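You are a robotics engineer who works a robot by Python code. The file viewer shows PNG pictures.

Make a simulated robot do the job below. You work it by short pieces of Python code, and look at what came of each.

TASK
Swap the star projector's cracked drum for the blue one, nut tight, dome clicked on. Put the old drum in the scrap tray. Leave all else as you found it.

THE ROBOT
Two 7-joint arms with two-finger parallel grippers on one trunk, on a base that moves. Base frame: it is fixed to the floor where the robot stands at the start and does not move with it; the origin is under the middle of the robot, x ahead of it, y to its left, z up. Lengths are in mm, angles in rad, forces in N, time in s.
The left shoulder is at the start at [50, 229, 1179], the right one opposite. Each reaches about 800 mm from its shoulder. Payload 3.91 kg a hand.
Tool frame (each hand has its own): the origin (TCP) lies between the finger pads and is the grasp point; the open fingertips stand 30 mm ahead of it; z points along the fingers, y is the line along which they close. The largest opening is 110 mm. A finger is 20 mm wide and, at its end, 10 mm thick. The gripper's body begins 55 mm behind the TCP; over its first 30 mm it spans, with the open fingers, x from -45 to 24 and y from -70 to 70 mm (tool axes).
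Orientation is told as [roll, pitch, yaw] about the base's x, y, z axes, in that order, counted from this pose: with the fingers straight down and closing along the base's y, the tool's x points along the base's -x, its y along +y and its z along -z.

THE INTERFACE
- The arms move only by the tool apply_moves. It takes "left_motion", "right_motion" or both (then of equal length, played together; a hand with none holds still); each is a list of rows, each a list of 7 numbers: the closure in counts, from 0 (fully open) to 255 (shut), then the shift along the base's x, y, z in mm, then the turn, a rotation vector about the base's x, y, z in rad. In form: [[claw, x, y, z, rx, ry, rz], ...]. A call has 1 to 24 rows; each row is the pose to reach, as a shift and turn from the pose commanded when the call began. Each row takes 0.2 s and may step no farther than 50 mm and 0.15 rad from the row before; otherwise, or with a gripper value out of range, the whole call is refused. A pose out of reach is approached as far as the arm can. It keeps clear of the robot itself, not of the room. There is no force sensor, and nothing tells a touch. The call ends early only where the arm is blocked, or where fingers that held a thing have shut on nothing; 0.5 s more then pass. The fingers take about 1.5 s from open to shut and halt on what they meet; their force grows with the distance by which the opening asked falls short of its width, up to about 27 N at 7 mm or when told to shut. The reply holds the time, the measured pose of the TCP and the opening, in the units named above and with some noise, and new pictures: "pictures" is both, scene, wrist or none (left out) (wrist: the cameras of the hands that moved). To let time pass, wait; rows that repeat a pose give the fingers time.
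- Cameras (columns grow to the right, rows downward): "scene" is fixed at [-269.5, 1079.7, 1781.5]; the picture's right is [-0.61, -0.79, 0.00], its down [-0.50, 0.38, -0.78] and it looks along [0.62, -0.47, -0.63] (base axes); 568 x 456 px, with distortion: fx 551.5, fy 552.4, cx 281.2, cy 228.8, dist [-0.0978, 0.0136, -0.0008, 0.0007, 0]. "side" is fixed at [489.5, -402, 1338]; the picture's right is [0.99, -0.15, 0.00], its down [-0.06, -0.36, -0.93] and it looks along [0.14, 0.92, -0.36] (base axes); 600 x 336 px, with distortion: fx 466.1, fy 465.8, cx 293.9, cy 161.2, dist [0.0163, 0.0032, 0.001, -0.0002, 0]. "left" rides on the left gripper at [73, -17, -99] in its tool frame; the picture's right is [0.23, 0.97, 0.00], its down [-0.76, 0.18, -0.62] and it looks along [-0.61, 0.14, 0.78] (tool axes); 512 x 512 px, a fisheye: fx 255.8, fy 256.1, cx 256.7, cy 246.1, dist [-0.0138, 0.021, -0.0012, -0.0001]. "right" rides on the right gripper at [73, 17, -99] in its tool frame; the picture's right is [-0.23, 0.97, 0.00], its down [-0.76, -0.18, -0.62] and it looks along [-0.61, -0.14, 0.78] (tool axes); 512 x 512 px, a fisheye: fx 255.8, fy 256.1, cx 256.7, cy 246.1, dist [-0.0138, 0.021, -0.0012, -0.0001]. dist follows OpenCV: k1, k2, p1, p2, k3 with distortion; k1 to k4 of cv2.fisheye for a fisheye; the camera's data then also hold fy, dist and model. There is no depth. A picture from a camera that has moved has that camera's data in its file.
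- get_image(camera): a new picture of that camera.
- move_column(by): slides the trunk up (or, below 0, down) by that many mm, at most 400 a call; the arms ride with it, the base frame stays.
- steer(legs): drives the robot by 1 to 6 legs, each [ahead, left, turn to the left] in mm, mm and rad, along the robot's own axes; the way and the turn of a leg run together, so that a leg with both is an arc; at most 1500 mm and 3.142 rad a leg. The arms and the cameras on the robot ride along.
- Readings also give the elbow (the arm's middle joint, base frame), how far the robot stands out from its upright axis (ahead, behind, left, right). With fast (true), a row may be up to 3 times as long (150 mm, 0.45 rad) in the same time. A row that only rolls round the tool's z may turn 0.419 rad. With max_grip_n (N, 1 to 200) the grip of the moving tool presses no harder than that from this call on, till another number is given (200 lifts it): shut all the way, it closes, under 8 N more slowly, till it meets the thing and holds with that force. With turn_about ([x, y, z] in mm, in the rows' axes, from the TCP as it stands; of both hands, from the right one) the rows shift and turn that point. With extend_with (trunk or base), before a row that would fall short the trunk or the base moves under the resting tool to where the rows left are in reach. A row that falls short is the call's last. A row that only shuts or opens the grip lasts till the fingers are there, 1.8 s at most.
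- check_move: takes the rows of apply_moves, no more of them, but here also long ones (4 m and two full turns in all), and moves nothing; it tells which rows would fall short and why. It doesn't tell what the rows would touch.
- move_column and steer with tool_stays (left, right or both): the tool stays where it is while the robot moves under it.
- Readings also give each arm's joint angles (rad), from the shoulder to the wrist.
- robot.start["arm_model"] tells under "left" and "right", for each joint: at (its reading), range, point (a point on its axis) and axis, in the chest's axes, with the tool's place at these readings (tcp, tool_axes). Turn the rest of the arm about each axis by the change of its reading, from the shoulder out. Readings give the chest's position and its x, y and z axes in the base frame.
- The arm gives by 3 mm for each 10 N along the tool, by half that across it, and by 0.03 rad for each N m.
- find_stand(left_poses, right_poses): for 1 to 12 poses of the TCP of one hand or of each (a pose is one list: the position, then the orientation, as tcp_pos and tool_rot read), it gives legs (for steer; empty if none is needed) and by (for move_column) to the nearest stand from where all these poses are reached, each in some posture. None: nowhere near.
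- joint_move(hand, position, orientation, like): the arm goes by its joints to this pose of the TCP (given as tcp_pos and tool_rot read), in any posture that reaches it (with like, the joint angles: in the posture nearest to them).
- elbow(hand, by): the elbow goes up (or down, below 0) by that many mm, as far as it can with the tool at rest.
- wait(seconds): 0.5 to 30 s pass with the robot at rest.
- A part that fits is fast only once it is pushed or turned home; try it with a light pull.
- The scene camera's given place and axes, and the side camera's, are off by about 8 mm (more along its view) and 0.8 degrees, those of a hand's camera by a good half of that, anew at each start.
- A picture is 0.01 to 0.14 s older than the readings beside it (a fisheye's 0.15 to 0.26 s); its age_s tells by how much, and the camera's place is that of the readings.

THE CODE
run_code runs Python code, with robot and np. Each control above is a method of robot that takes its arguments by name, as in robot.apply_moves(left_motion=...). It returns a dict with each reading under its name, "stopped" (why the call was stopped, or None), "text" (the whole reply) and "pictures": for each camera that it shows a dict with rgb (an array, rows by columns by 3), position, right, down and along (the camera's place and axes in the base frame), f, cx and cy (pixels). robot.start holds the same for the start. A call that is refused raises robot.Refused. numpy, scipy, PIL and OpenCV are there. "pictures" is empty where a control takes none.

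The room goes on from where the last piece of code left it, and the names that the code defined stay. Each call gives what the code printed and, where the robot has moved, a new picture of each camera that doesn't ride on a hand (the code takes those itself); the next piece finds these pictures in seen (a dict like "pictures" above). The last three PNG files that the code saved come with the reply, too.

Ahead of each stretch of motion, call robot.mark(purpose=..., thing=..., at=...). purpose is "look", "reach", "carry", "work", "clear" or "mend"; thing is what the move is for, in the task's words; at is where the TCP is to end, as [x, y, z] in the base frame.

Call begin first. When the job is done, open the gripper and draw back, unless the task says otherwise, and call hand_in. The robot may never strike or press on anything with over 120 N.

Request:
begin()

```text
The code runs in /workdir/runs/start0.
time_s: 0.0
left_tcp_pos: [314.0, 355.6, 1127.2]
left_tool_rot: [0.0, 0.0, -0.001]
left_width: 110.1
left_joint angles: [0.093, 1.955, 0.204, 2.159, 2.054, -1.595, 0.616]
left_elbow: [61.4, 513.3, 1299.1]
right_tcp_pos: [415.9, 3.4, 1135.0]
right_tool_rot: [-0.001, 0.0, -0.001]
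right_width: 109.8
right_joint angles: [1.74, 0.215, -1.312, 1.58, -1.395, 1.861, -1.728]
right_elbow: [353.4, -274.8, 1237.9]
trunk travel left (down, up): [-399.0, 104.0]
robot x, y, heading: [0.6, 0.4, 0.001]
stands out: [461.0, 295.0, 588.0, 337.0]
chest position: [-0.5, 0.2, 1179.8]
chest axes: [[1.0, 0.0, 0.0], [0.0, 1.0, 0.0], [0.0, 0.0, 1.0]]
at 0 s; pictures: scene, side
```

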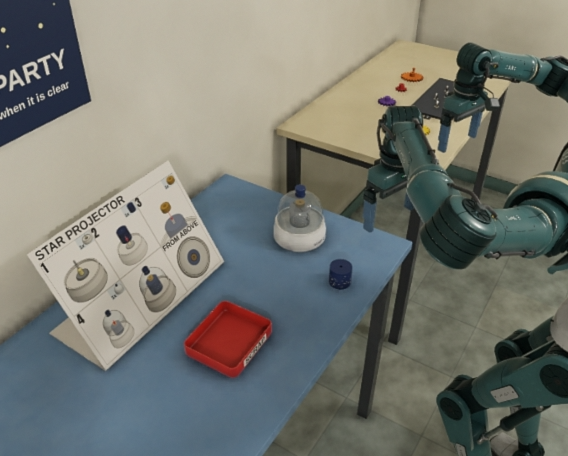

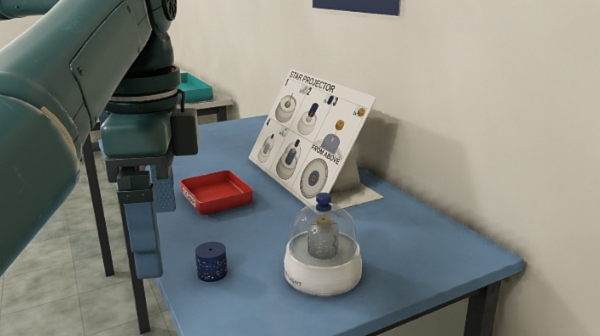

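```python
from PIL import Image
import cv2
print(robot.start.keys())
print(robot.start['arm_model'])
def up(img, box, s, name):
    im=Image.fromarray(img).crop(box); im=im.resize((im.width*s,im.height*s),Image.LANCZOS); im.save(name)
P={}
for c in ['scene','side','left','right']:
    r=robot.get_image(camera=c); P[c]=r['pictures'][c]
    print(c,{k:v for k,v in P[c].items() if k!='rgb'})
up(P['scene']['rgb'],(20,150,240,380),5,'a.png')
up(P['side']['rgb'],(235,60,395,220),6,'b.png')
Image.fromarray(np.hstack([P['left']['rgb'],P['right']['rgb']])).save('c.png')
```

```text
dict_keys(['stopped', 'text', 'time_s', 'left_tcp_pos', 'left_tool_rot', 'left_width', 'left_joint angles', 'left_elbow', 'right_tcp_pos', 'right_tool_rot', 'right_width', 'right_joint angles', 'right_elbow', 'trunk travel left (down, up)', 'robot x, y, heading', 'stands out', 'chest position', 'chest axes', 'pictures', 'arm_model'])
{'left': {'at': [0.09163, 1.95512, 0.2049, 2.15845, 2.05408, -1.59471, 0.61593], 'range': [[-1.15192, 2.96706], [-0.40143, 2.56563], [-2.56563, 2.56563], [0.03491, 2.51327], [-2.86234, 2.86234], [-2.00713, 2.00713], [-3.00197, 3.00197]], 'point': [[50.0, 164.6, 0.0], [50.0, 229.0, 0.0], [46.8, 315.2, 34.7], [58.5, 514.9, 121.3], [146.9, 474.0, 132.9], [313.4, 356.2, 137.7], [313.4, 356.2, 82.7]], 'axis': [[0.0, -1.0, 0.0], [0.9958, 0.0, 0.0916], [0.0343, -0.927, -0.3734], [0.2857, 0.3671, -0.8852], [-0.8161, 0.5775, -0.0239], [-0.5776, -0.8163, 0.0], [0.0, 0.0, 1.0]], 'slides': [False, False, False, False, False, False, False], 'tcp': [313.4, 356.2, -52.3], 'tool_axes': [[-1.0, -0.0001, 0.0], [-0.0001, 1.0, 0.0], [0.0, 0.0, -1.0]]}, 'right': {'at': [1.74044, 0.2152, -1.31214, 1.5797, -1.39452, 1.86035, -1.72857], 'range': [[-1.15192, 2.96706], [-0.40143, 2.56563], [-2.56563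, 2.56563], [0.03491, 2.51327], [-2.86234, 2.86234], [-2.00713, 2.00713], [-3.00197, 3.00197]], 'point': [[50.0, -164.6, 0.0], [50.0, -229.0, 0.0], [139.6, -248.9, 15.3], [351.7, -276.3, 56.9], [385.6, -189.5, 87.6], [416.5, 3.5, 145.9], [416.5, 3.5, 90.9]], 'axis': [[0.0, -1.0, 0.0], [0.1689, 0.0, -0.9856], [0.9629, -0.2135, 0.165], [-0.2171, -0.2499, 0.9436], [0.1517, 0.9463, 0.2855], [-0.9874, 0.1581, 0.0005], [-0.0005, 0.0, -1.0]], 'slides': [False, False, False, False, False, False, False], 'tcp': [416.4, 3.5, -44.1], 'tool_axes': [[-1.0, 0.0009, 0.0005], [0.0009, 1.0, 0.0], [-0.0005, 0.0, -1.0]]}}
scene {'position': array([-269.5, 1079.7, 1781.5]), 'right': array([-0.6086, -0.7935,  0.    ]), 'down': array([-0.4981,  0.3821, -0.7784]), 'along': array([ 0.6176, -0.4737, -0.6278]), 'f': 551.5, 'cx': 281.2, 'cy': 228.8, 'fy': 552.4, 'dist': array([-0.0978,  0.0136, -0.0008,  0.0007,  0.    ]), 'model': 'radial', 'age_s': 0.082}
side {'position': array([ 489.5, -402. , 1338. ]), 'right': array([ 0.988 , -0.1542,  0.    ]), 'down': array([-0.0561, -0.3593, -0.9315]), 'along': array([ 0.1437,  0.9204, -0.3636]), 'f': 466.1, 'cx': 293.9, 'cy': 161.2, 'fy': 465.8, 'dist': array([ 0.0163,  0.0032,  0.001 , -0.0002,  0.    ]), 'model': 'radial', 'age_s': 0.098}
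left {'position': array([ 240.9,  339.5, 1225.5]), 'right': array([-2.268e-01,  9.739e-01,  7.000e-04]), 'down': array([0.7619, 0.1769, 0.6231]), 'along': array([ 0.6067,  0.1418, -0.7821]), 'f': 255.8, 'cx': 256.7, 'cy': 246.1, 'fy': 256.1, 'dist': array([-0.0138,  0.021 , -0.0012, -0.0001]), 'model': 'fisheye', 'age_s': 0.197}
right {'position': array([ 343.1,   19.7, 1234.1]), 'right': array([2.280e-01, 9.736e-01, 8.000e-04]), 'down': array([ 0.7621, -0.179 ,  0.6223]), 'along': array([ 0.6061, -0.1413, -0.7828]), 'f': 255.8, 'cx': 256.7, 'cy': 246.1, 'fy': 256.1, 'dist': array([-0.0138,  0.021 , -0.0012, -0.0001]), 'model': 'fisheye', 'age_s': 0.205}
at 0 s; pictures: a.png, b.png, c.png
```

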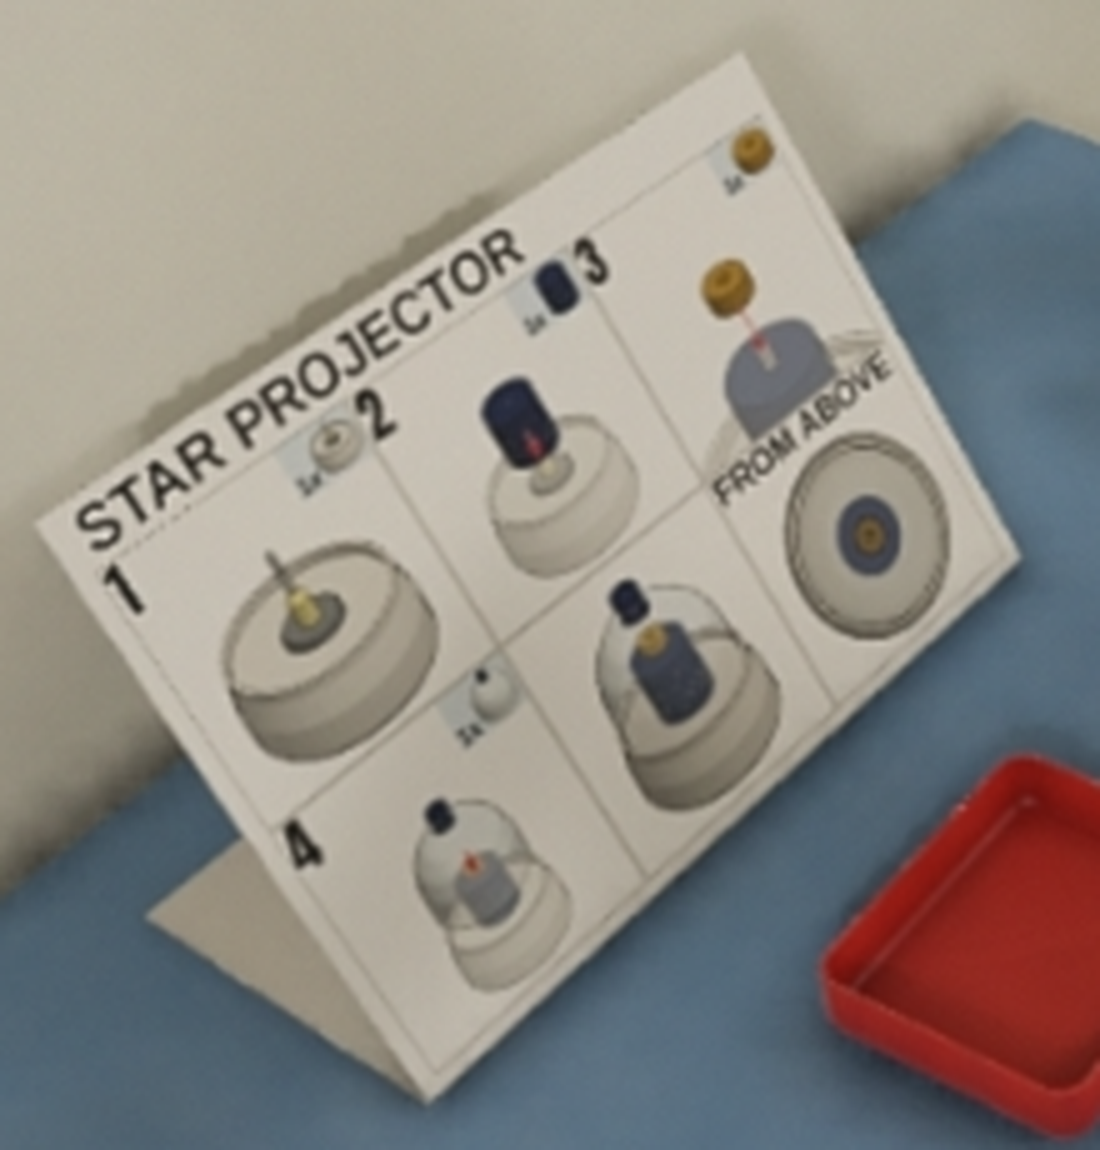

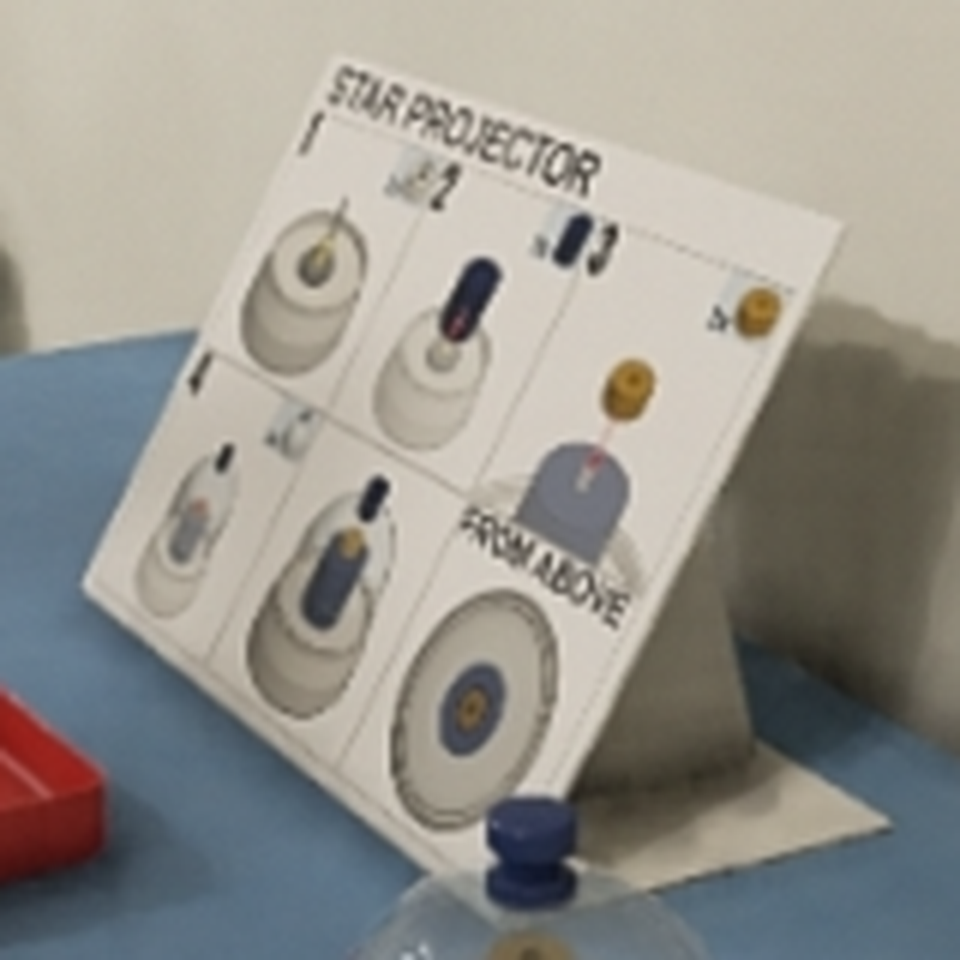

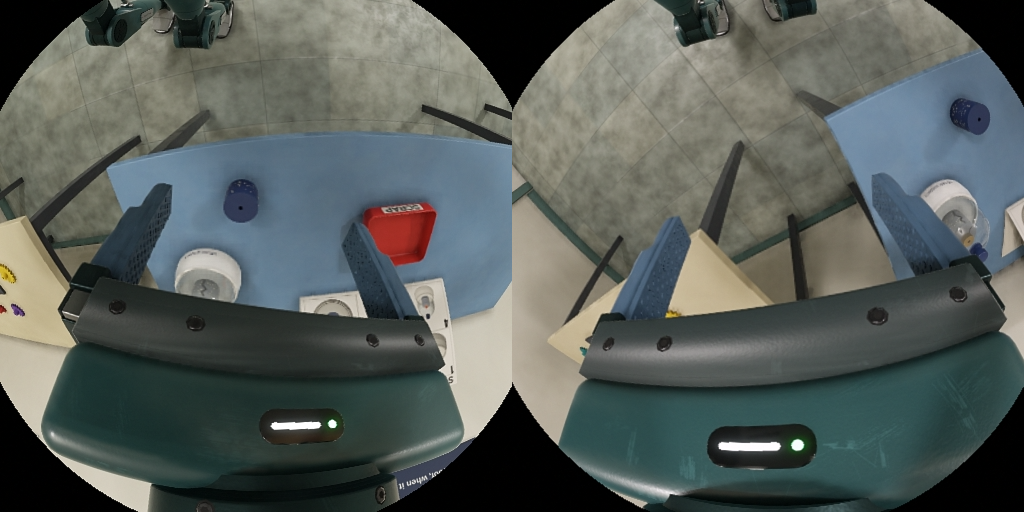

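```python
def avg(c,n=8):
    rs=[robot.get_image(camera=c)['pictures'][c] for i in range(n)]
    p=dict(rs[-1]); p['rgb']=np.clip(np.mean([r['rgb'].astype(float) for r in rs],0)+.5,0,255).astype(np.uint8)
    for k in ['position','right','down','along']: p[k]=np.mean([r[k] for r in rs],0)
    return p
from PIL import ImageDraw
def upg(img, box, s, name=None, step=10, pts=None, gam=1.0):
    if gam!=1: img=(255*(img/255.)**gam).astype(np.uint8)
    im=Image.fromarray(img).crop(box); im=im.resize((im.width*s,im.height*s),Image.BICUBIC)
    d=ImageDraw.Draw(im)
    for x in range((box[0]//step+1)*step,box[2],step):
        X=(x-box[0]+.5)*s; d.line([X,0,X,8],fill='yellow'); d.text((X+2,8),str(x),fill='yellow')
    for y in range((box[1]//step+1)*step,box[3],step):
        Y=(y-box[1]+.5)*s; d.line([0,Y,8,Y],fill='yellow'); d.text((10,Y-5),str(y),fill='yellow')
    if pts is not None:
        for u,v in pts:
            X=(u-box[0]+.5)*s;Y=(v-box[1]+.5)*s; d.ellipse([X-1,Y-1,X+1,Y+1],fill='red')
    if name: im.save(name)
    return im
P0={c:avg(c) for c in ['scene','side','left','right']}
upg(P0['scene']['rgb'],(260,175,370,300),9,'a.png')
upg(P0['side']['rgb'],(270,185,375,305),9,'b.png')
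upg(P0['left']['rgb'],(165,170,275,310),8,'c.png')
```

```text
at 0 s; pictures: a.png, b.png, c.png
```

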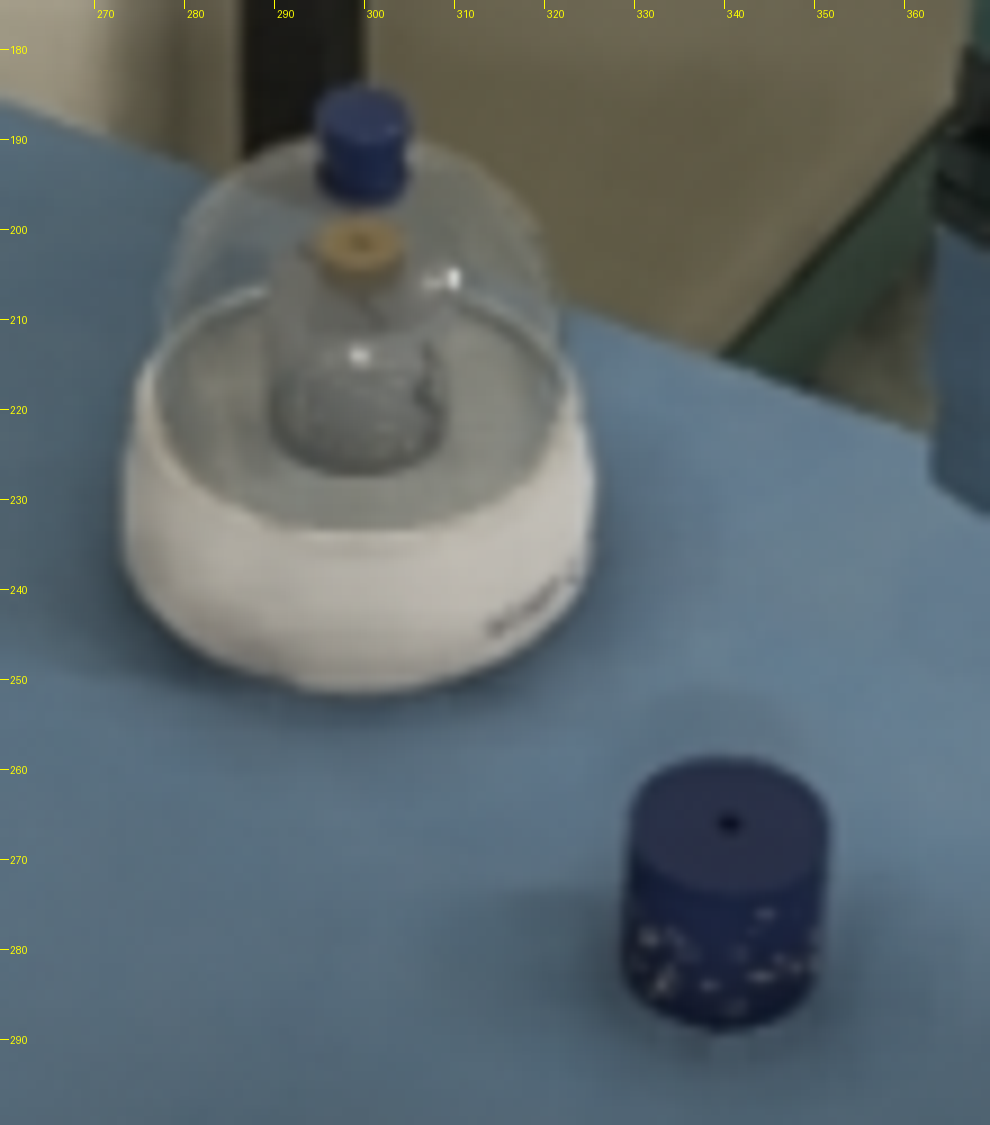

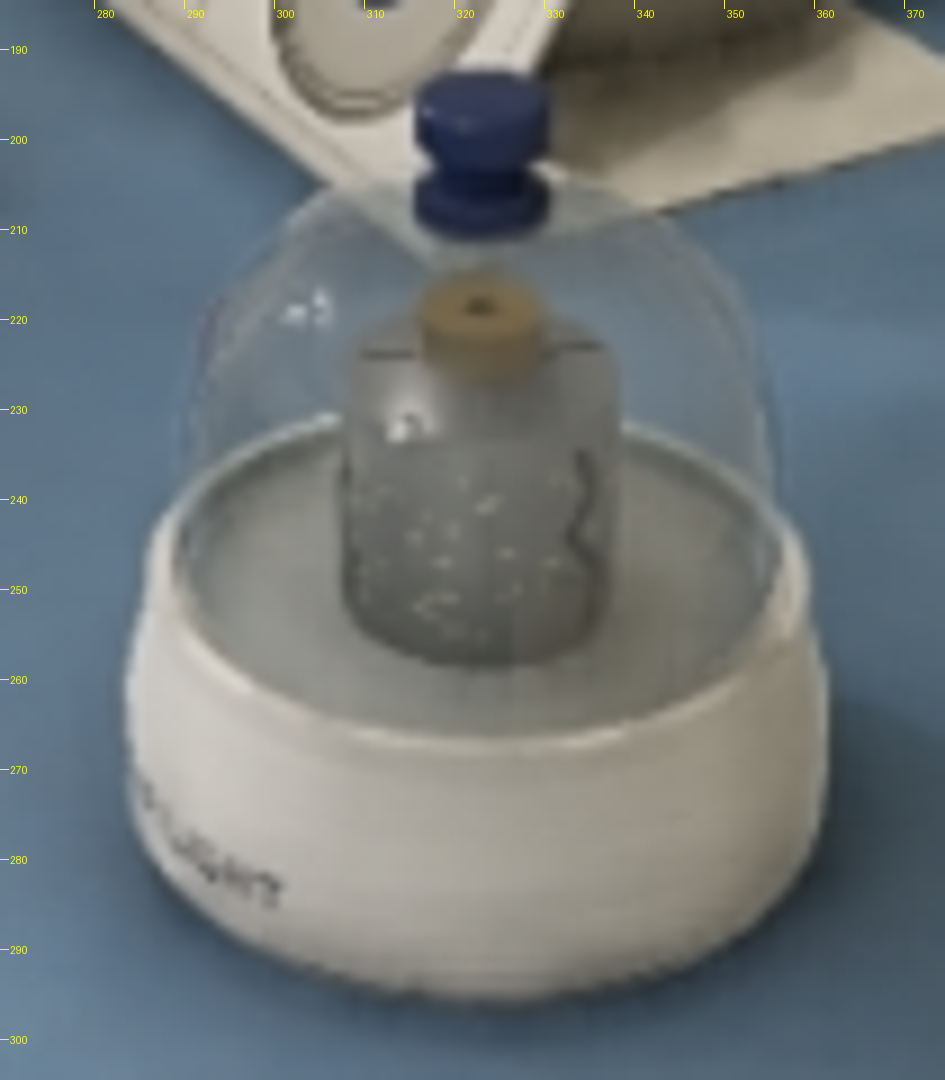

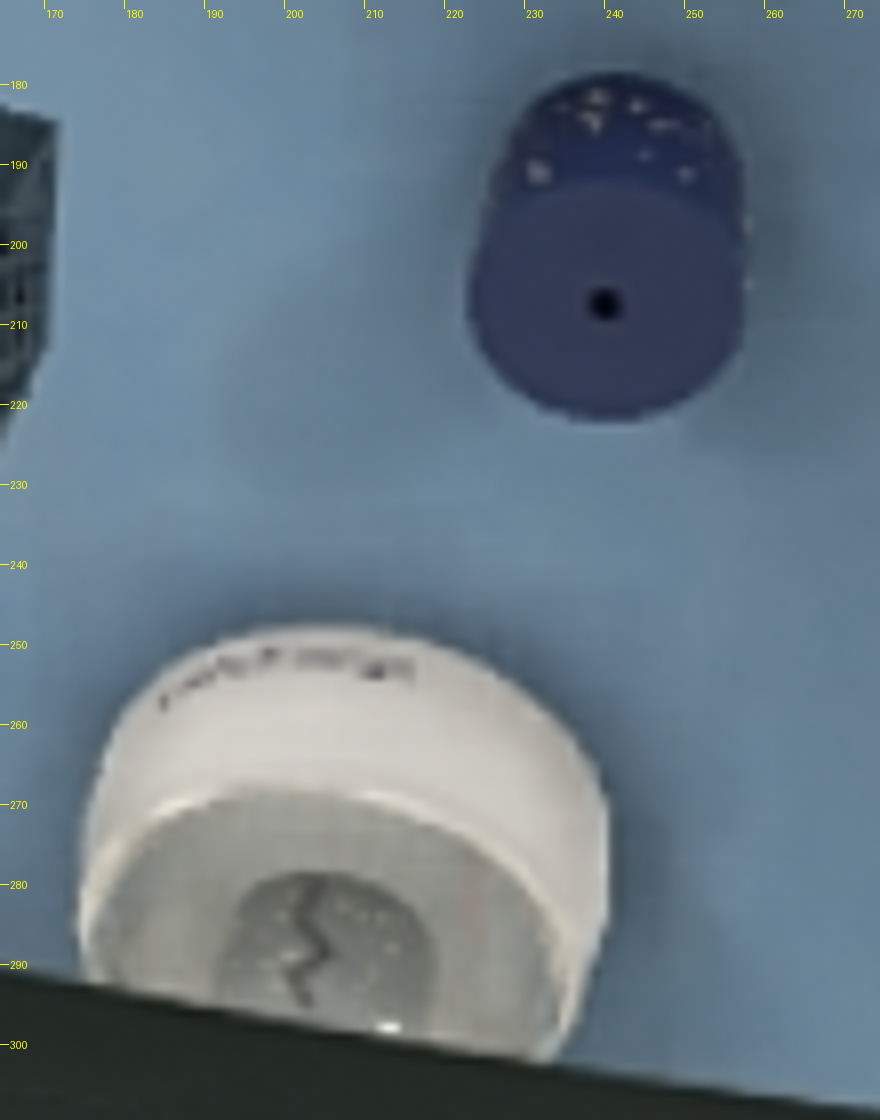

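```python
from scipy.spatial.transform import Rotation as Rot
from scipy.optimize import least_squares
def KD(p): return np.array([[p['f'],0,p['cx']],[0,p['fy'],p['cy']],[0,0,1.]]),np.array(p['dist'],float)
def RM(p):
    M=np.array([p['right'],p['down'],p['along']],float); u,s,v=np.linalg.svd(M); return u@v
def ray(p,uv):
    K,D=KD(p); a=np.array(uv,float).reshape(1,1,2)
    n=(cv2.fisheye.undistortPoints(a,K,D) if p['model']=='fisheye' else cv2.undistortPoints(a,K,D)).ravel()
    d=RM(p).T@np.array([n[0],n[1],1]); return np.array(p['position'],float),d/np.linalg.norm(d)
def proj(p,X):
    K,D=KD(p); X=np.array(X,float).reshape(-1,3); c=(X-p['position'])@RM(p).T
    if p['model']=='fisheye': o=cv2.fisheye.projectPoints(c.reshape(-1,1,3),np.zeros(3),np.zeros(3),K,D)[0]
    else: o=cv2.projectPoints(c.reshape(-1,1,3),np.zeros(3),np.zeros(3),K,D)[0]
    return o.reshape(-1,2)
def tri(obs):
    A=np.zeros((3,3));b=np.zeros(3);rs=[ray(p,uv) for p,uv in obs]
    for o,d in rs:
        M=np.eye(3)-np.outer(d,d);A+=M;b+=M@o
    X=np.linalg.solve(A,b)
    return X.round(1),[round(float(np.linalg.norm(np.cross(X-o,d))),1) for o,d in rs]
def onz(p,uv,z):
    o,d=ray(p,uv); return o+d*(z-o[2])/d[2]
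upg(P0['side']['rgb'],(170,160,270,300),7,'a.png')
upg(P0['right']['rgb'],(395,85,505,270),6,'b.png')
upg(P0['scene']['rgb'],(175,290,285,390),7,'c.png')
print('knob',tri([(P0['scene'],(299.8,187.2)),(P0['side'],(323.2,195.7))]))
print('nut',tri([(P0['scene'],(299.7,201.4)),(P0['side'],(322.9,218.5))]))
print('drum',tri([(P0['scene'],(340.5,266)),(P0['left'],(240,207.5))]))
```

```text
knob (array([647.2, 323.9, 974.4]), [11.3, 11.3])
nut (array([647.2, 323.8, 928.9]), [11.8, 11.8])
drum (array([440. , 358.6, 864. ]), [8.3, 8.3])
at 0 s; pictures: a.png, b.png, c.png
```

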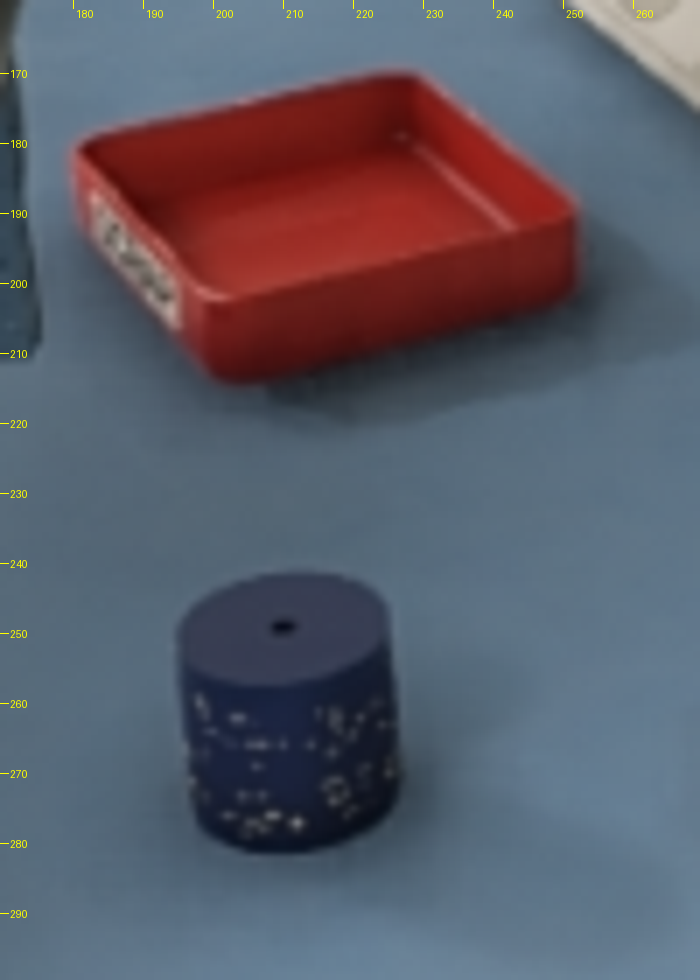

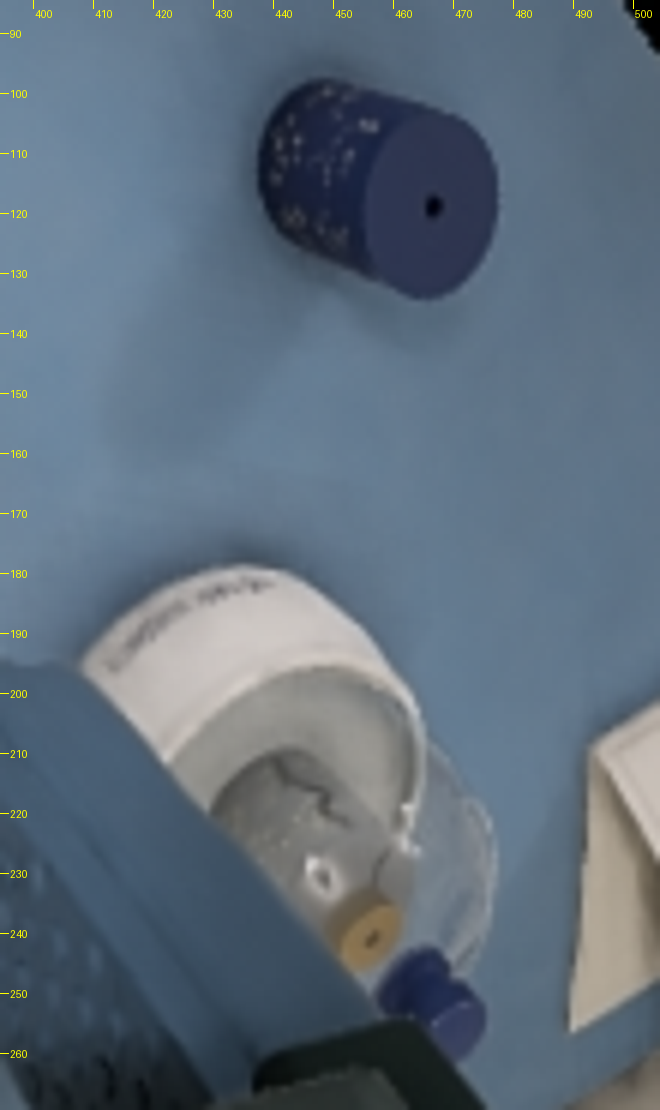

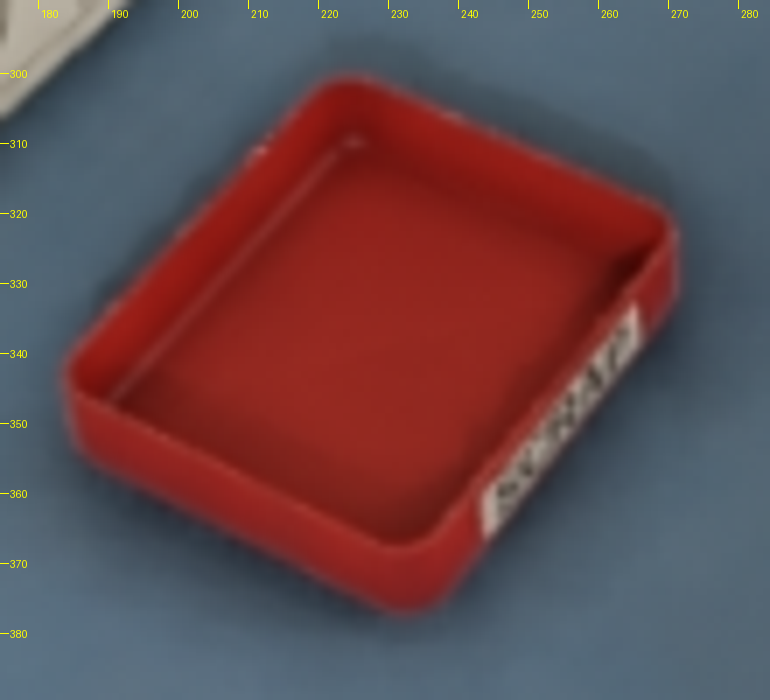

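```python
upg(P0['scene']['rgb'],(0,0,568,456),3,'a.png',step=20)
upg(P0['side']['rgb'],(0,0,600,336),3,'b.png',step=20)
a=upg(P0['left']['rgb'],(70,100,512,350),3,step=20);b=upg(P0['right']['rgb'],(70,60,512,350),3,step=20)
Image.fromarray(np.vstack([np.array(a),np.array(b)])).save('c.png')
```

```text
at 0 s; pictures: a.png, b.png, c.png
```

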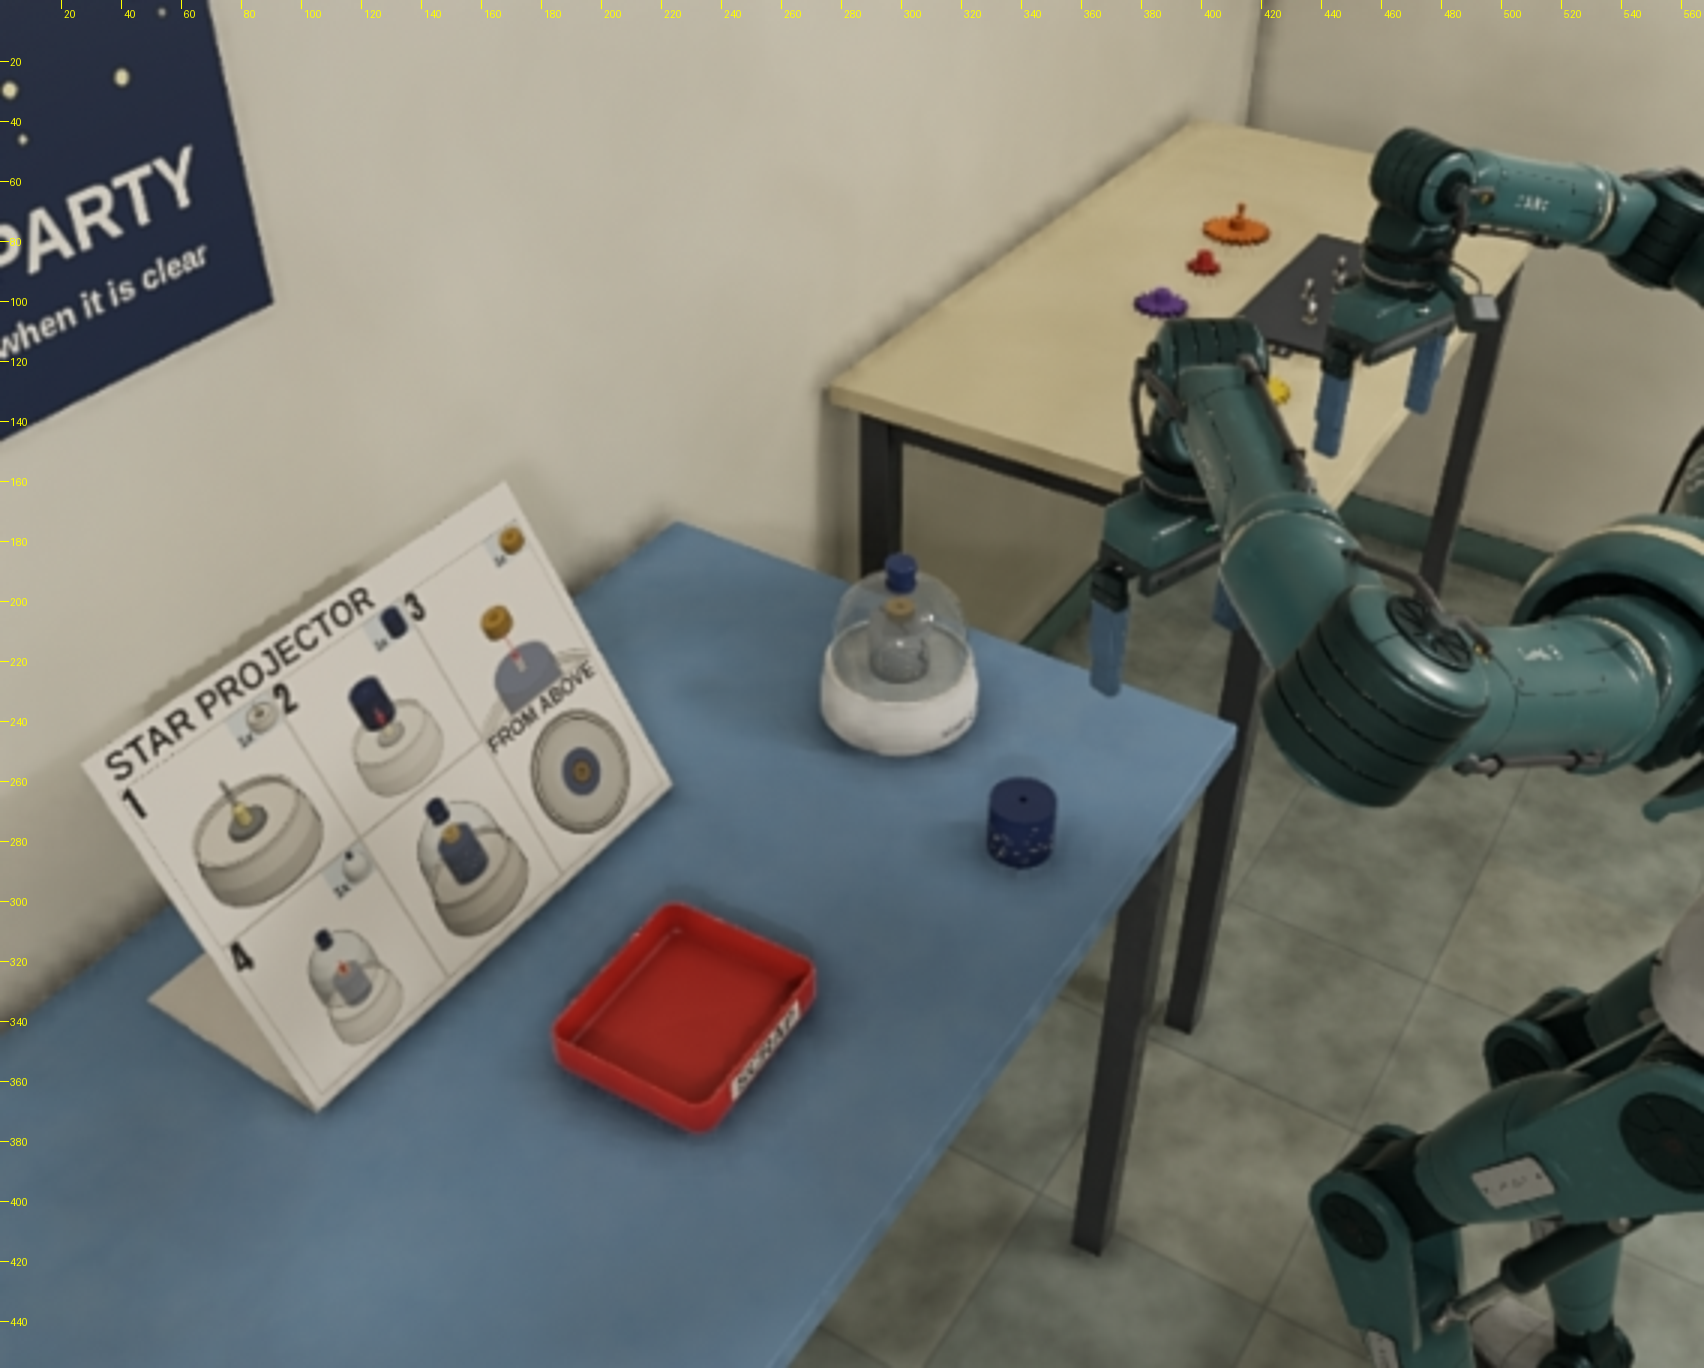

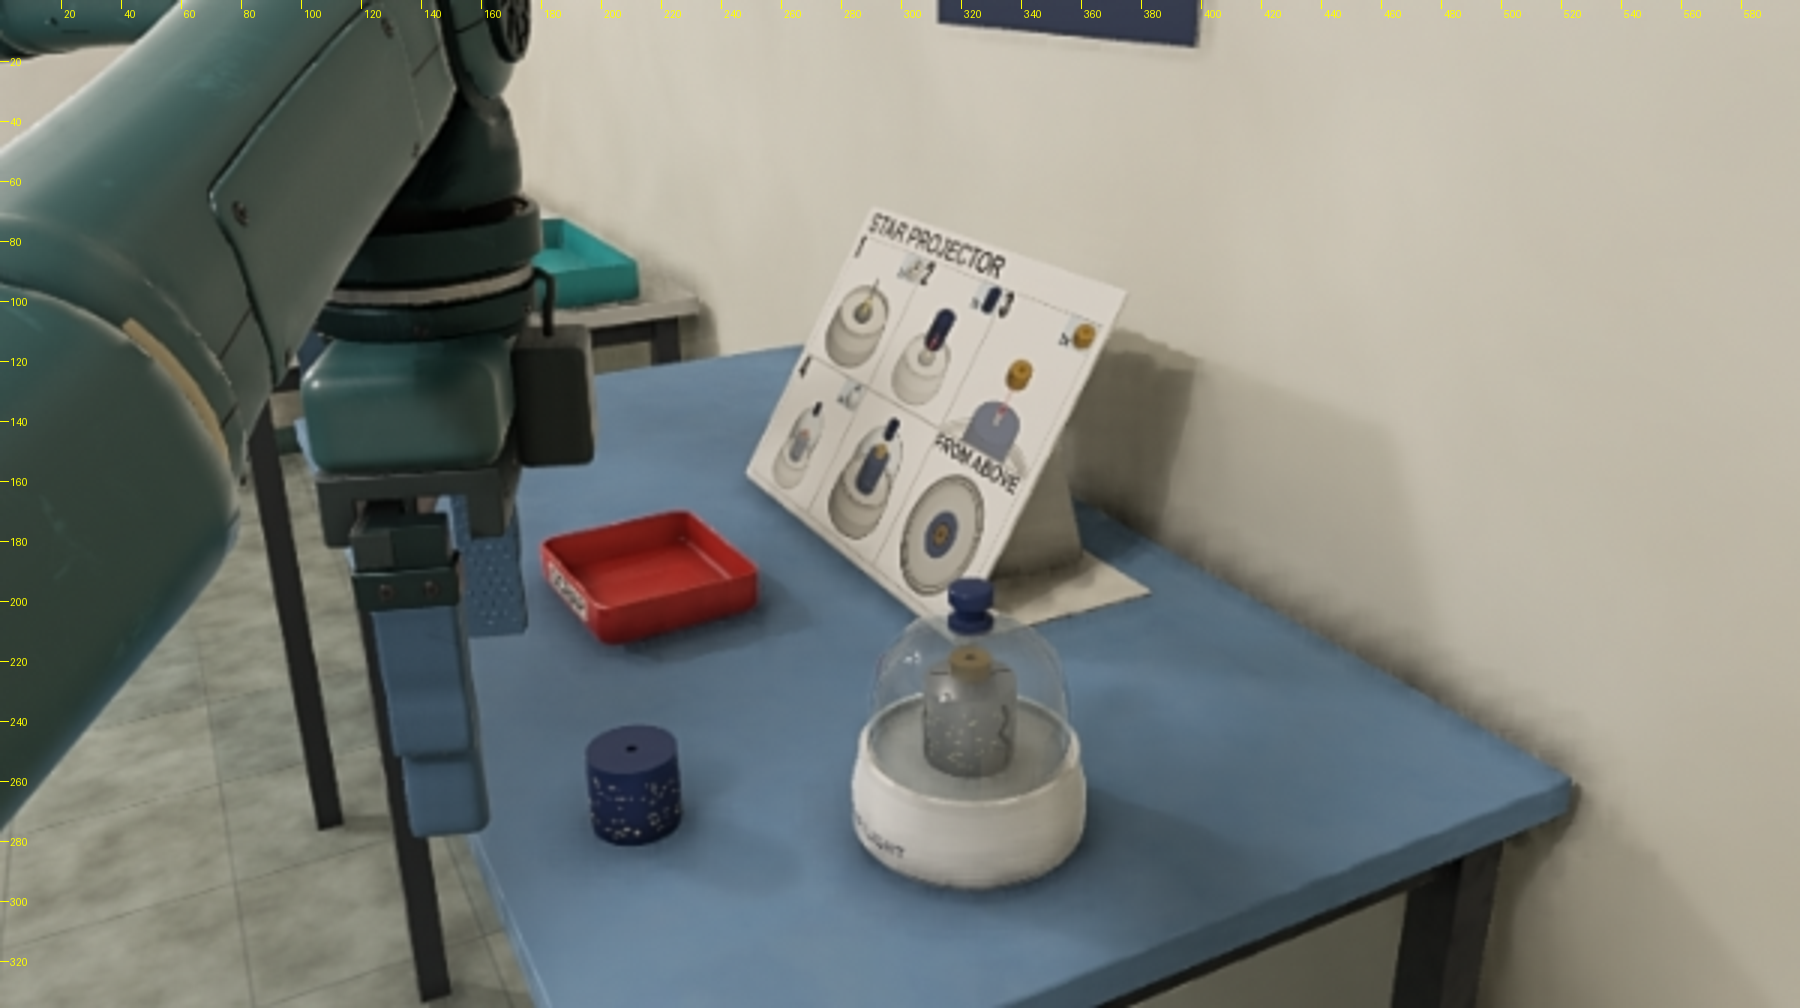

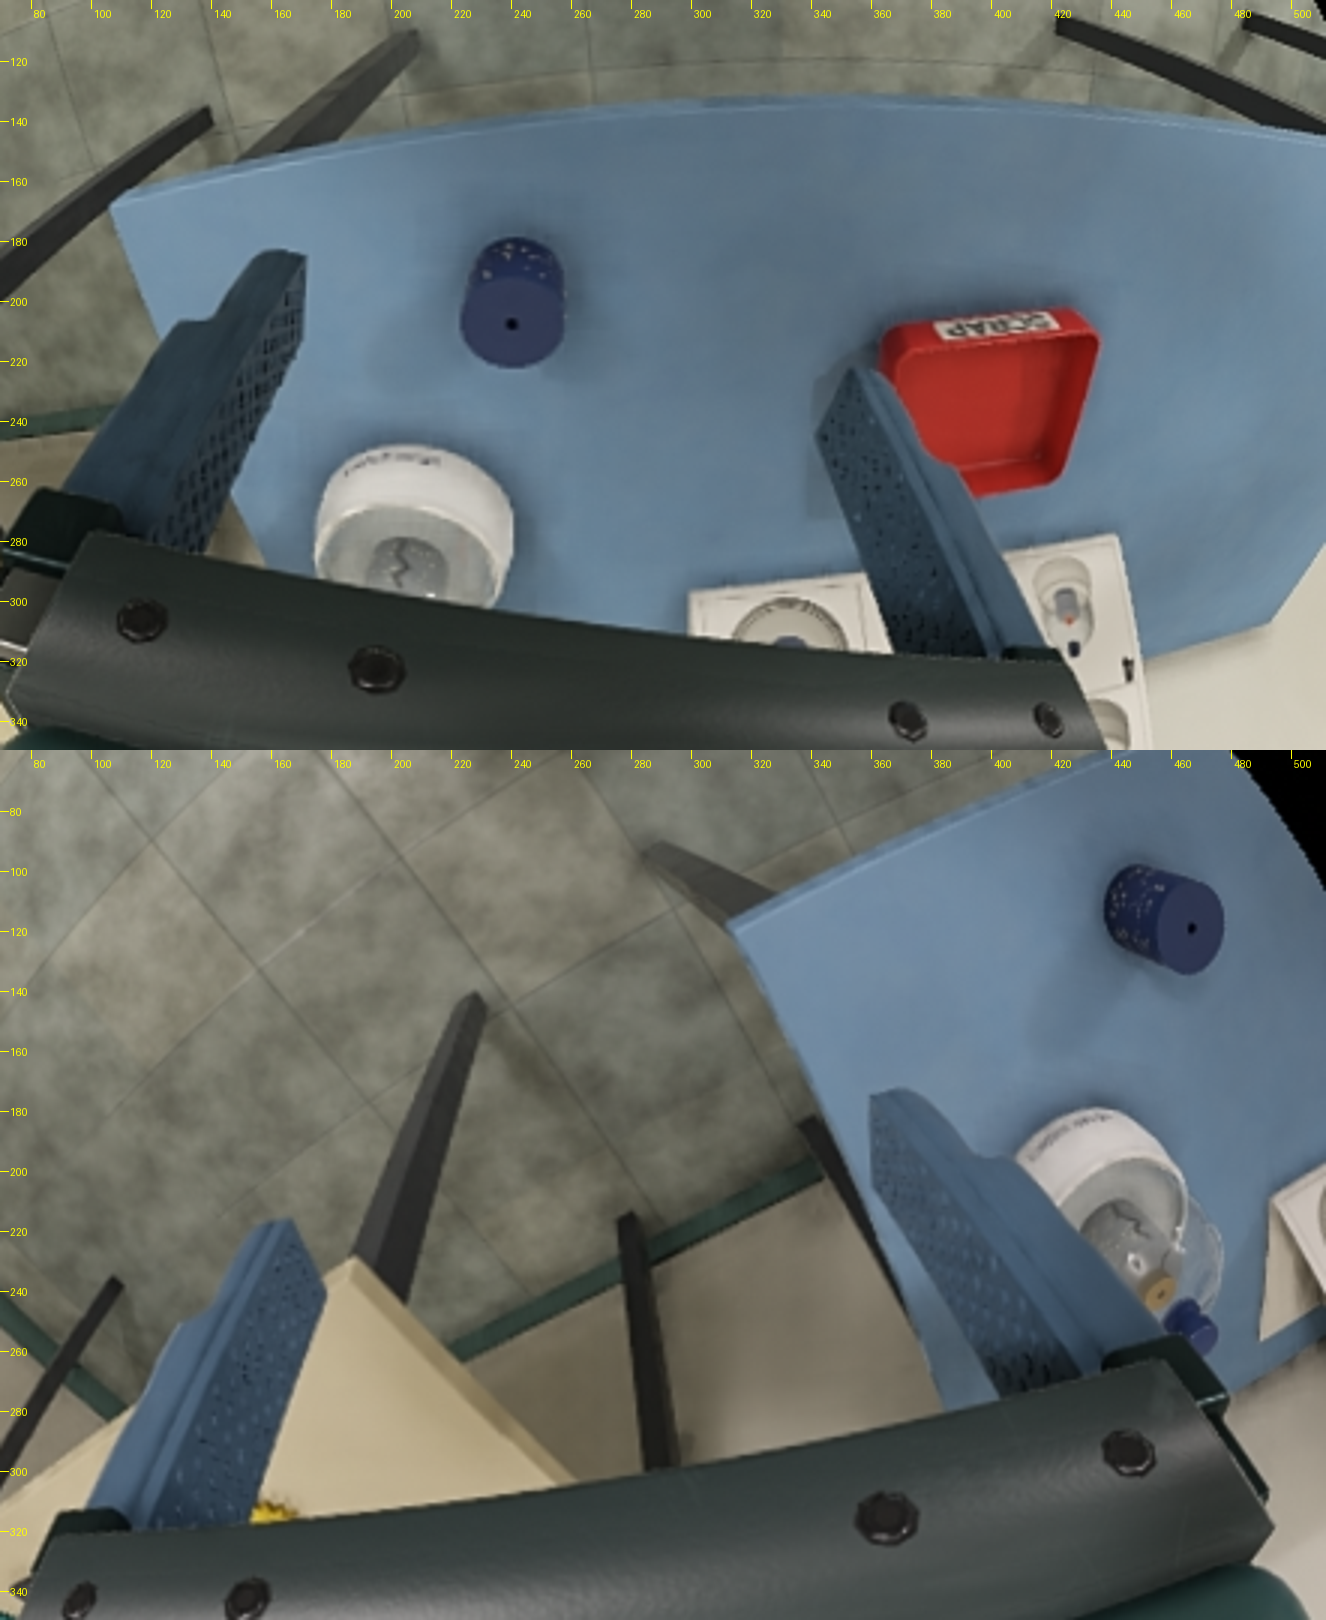

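```python
R0=np.diag([-1.,1,-1])
def Rt(rpy): return Rot.from_euler('xyz',rpy).as_matrix()@R0
def corr(p,c):
    q=dict(p);M=RM(p);q['position']=np.array(p['position'])+M.T@c[:3]
    M2=Rot.from_rotvec(c[3:]).as_matrix()@M
    q['right'],q['down'],q['along']=M2;return q
S=robot.start
OBS=[]  # (cam, pic, name or xyz, uv, sigma)
def add(Pd,name,sig=0.6,**k):
    for c,uv in k.items(): OBS.append((c,{a:b for a,b in Pd[c].items() if a!='rgb'},name,np.array(uv,float),sig))
add(P0,'drum',.4,scene=(340.5,266),side=(210,249),left=(240,207.5),right=(466.8,118.8))
add(P0,'nut',.4,scene=(299.7,201.4),side=(322.9,218.5),right=(456.6,240.8))
add(P0,'knob',scene=(299.8,187.2),side=(323.2,195.7),right=(471,255.5))
add(P0,'tFR',1,scene=(411.3,241.5),left=(106,168),right=(311.7,119.5))
add(P0,'tBR',1,scene=(225,173),side=(523.5,259))
add(P0,'cTL',scene=(26.5,254),side=(290,68.3))
add(P0,'cTR',scene=(167.8,159.8),side=(375.3,96.5))
add(P0,'cBL',scene=(105,370.3),side=(248,157.5),left=(441.5,277.3))
add(P0,'cBR',scene=(223.8,261),left=(298.7,296.7),right=(492.7,208.7))
add(P0,'cbase',side=(383.3,197.3),right=(489.3,256.3))
add(P0,'poster',scene=(90.7,100.3),side=(398.7,15.3))
add(P0,'cn1',scene=(193.5,256.7),side=(313.2,177.7))
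add(P0,'cn2',scene=(165,207.3),side=(339.3,124.3))
def TP(r,h,v): return np.array(r[h+'_tcp_pos'])+Rt(r[h+'_tool_rot'])@np.array(v,float)
for v,uv in [((9,-55,30),(171,184.5)),((-9,-55,30),(170,212)),((9,55,30),(353.3,222)),((-9,55,30),(341,245))]:
    print(proj(P0['left'],TP(S,'left',v)),uv); add(P0,TP(S,'left',v),2,left=uv)
for v,uv in [((9,-55,30),(166,216.5)),((-9,-55,30),(178,240)),((9,55,30),(359.3,174.5)),((-9,55,30),(360,203))]:
    print(proj(P0['right'],TP(S,'right',v)),uv); add(P0,TP(S,'right',v),2,right=uv)
add(P0,TP(S,'right',(0,60,30)),1.2,scene=(442,150.3))
add(P0,TP(S,'right',(0,-60,30)),1.2,scene=(472,136.3))
add(P0,TP(S,'left',(0,60,30)),1.2,scene=(368,229.5))
add(P0,TP(S,'right',(0,-63,30)),2,side=(149.5,277.3))
add(P0,TP(S,'right',(-9,55,30)),1.5,side=(175,210))
CAMS=['scene','side','left','right']
def BA(verbose=True):
    global C,PT
    names=sorted({o[2] for o in OBS if isinstance(o[2],str)})
    X0=[tri([(o[1],o[3]) for o in OBS if isinstance(o[2],str) and o[2]==n])[0] for n in names]
    def f(x):
        c=x[:24].reshape(4,6);X=x[24:].reshape(-1,3);r=[]
        for cam,p,n,uv,s in OBS:
            Y=X[names.index(n)] if isinstance(n,str) else n
            r+=list((proj(corr(p,c[CAMS.index(cam)]),Y)[0]-uv)/s)
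        for i in range(4):
            k=1 if i<2 else .55
            r+=list(c[i,:3]/(np.array([5,5,8])*k))+list(c[i,3:]/(0.01*k))
        g=lambda n:X[names.index(n)]
        r+=list((g('knob')-g('nut'))[:2]/.5)+[(g('tFR')-g('tBR'))[2]/1.5,(g('cBL')-g('cBR'))[2]/1,(g('cbase')-g('tBR'))[2]/2]
        return np.array(r)
    s=least_squares(f,np.r_[np.zeros(24),np.ravel(X0)],x_scale=np.r_[np.tile([1,1,1,.002,.002,.002],4),np.ones(3*len(names))])
    C=dict(zip(CAMS,s.x[:24].reshape(4,6)));PT=dict(zip(names,s.x[24:].reshape(-1,3)))
    if verbose:
        print('cost',s.cost)
        for k in C: print(k,C[k][:3].round(1),C[k][3:].round(4))
        for k in PT: print(k,PT[k].round(1))
        for i,o in enumerate(OBS):
            if np.hypot(*s.fun[2*i:2*i+2])>1.8: print('res',o[0],o[2],(s.fun[2*i:2*i+2]*o[4]).round(1))
BA()
```

```text
[[163.36522629 178.40131872]] (171, 184.5)
[[162.22673994 205.45464958]] (170, 212)
[[345.83661442 215.90109407]] (353.3, 222)
[[334.69661927 238.72386105]] (341, 245)
[[167.1941897  215.21027777]] (166, 216.5)
[[178.2849321  238.01765946]] (178, 240)
[[348.97274337 177.61638782]] (359.3, 174.5)
[[350.17845183 204.61261211]] (360, 203)
cost 13.752300337870551
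scene [-0.6 -3.6 -0. ] [-0.0076  0.0013 -0.0029]
side [-3.   0.1  2.3] [ 0.007   0.0069 -0.0048]
left [-4.2 -3.1 -1.7] [-0.0032  0.0028  0.0001]
right [-1.9 -0.5  8.8] [-0.003   0.0039 -0.0044]
cBL [542.9 940.2 819.1]
cBR [682.6 543.1 819.4]
cTL [ 683.9  989.6 1079.2]
cTR [ 821.8  595.6 1081.4]
cbase [864.6 613.7 816. ]
cn1 [686.3 626.1 877.1]
cn2 [ 754.1  651.3 1002. ]
drum [441.6 353.7 870.1]
knob [644.8 319.8 979.1]
nut [645.1 319.5 934.2]
poster [ 911.3  723.9 1245.7]
tBR [1044.6  306.2  815.7]
tFR [436.2  87.2 815. ]
res right knob [-0.9  0.8]
at 0 s; pictures: none, as the robot has not moved
```

```python
def cp(Pd,c): return corr(Pd[c],C[c])
def circ(xy,z,r,n=48):
    t=np.linspace(0,2*np.pi,n,endpoint=False);return np.c_[xy[0]+r*np.cos(t),xy[1]+r*np.sin(t),np.full(n,z)]
ax=(645,319.6)
cs=[circ(ax,978,13,24),circ(ax,968,13,24),circ(ax,956,13,24),circ(ax,934,12.5,24),circ(ax,923,12.5,24),circ(ax,923,28),circ(ax,870,28),circ(ax,876,66),circ(ax,826,76),circ(ax,846,76)]
upg(P0['side']['rgb'],(270,185,375,305),9,'a.png',pts=proj(cp(P0,'side'),np.vstack(cs)))
ds=[circ(PT['drum'],870,28),circ(PT['drum'],816,28)]
upg(P0['scene']['rgb'],(260,175,370,300),9,'b.png',pts=proj(cp(P0,'scene'),np.vstack(cs+ds)))
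upg(P0['side']['rgb'],(180,230,240,295),12,'c.png',pts=proj(cp(P0,'side'),np.vstack(ds)))
for uv in [(224,299),(273,321),(233.5,370),(182,343.5)]: print(onz(cp(P0,'scene'),uv,850).round())
for uv in [(254,188.5),(199,203),(178.5,179.7),(228,168.5)]: print(onz(cp(P0,'side'),uv,850).round())
```

```text
[539. 633. 850.]
[414. 582. 850.]
[355. 729. 850.]
[482. 779. 850.]
[542. 646. 850.]
[411. 588. 850.]
[354. 732. 850.]
[481. 787. 850.]
at 0 s; pictures: a.png, b.png, c.png
```

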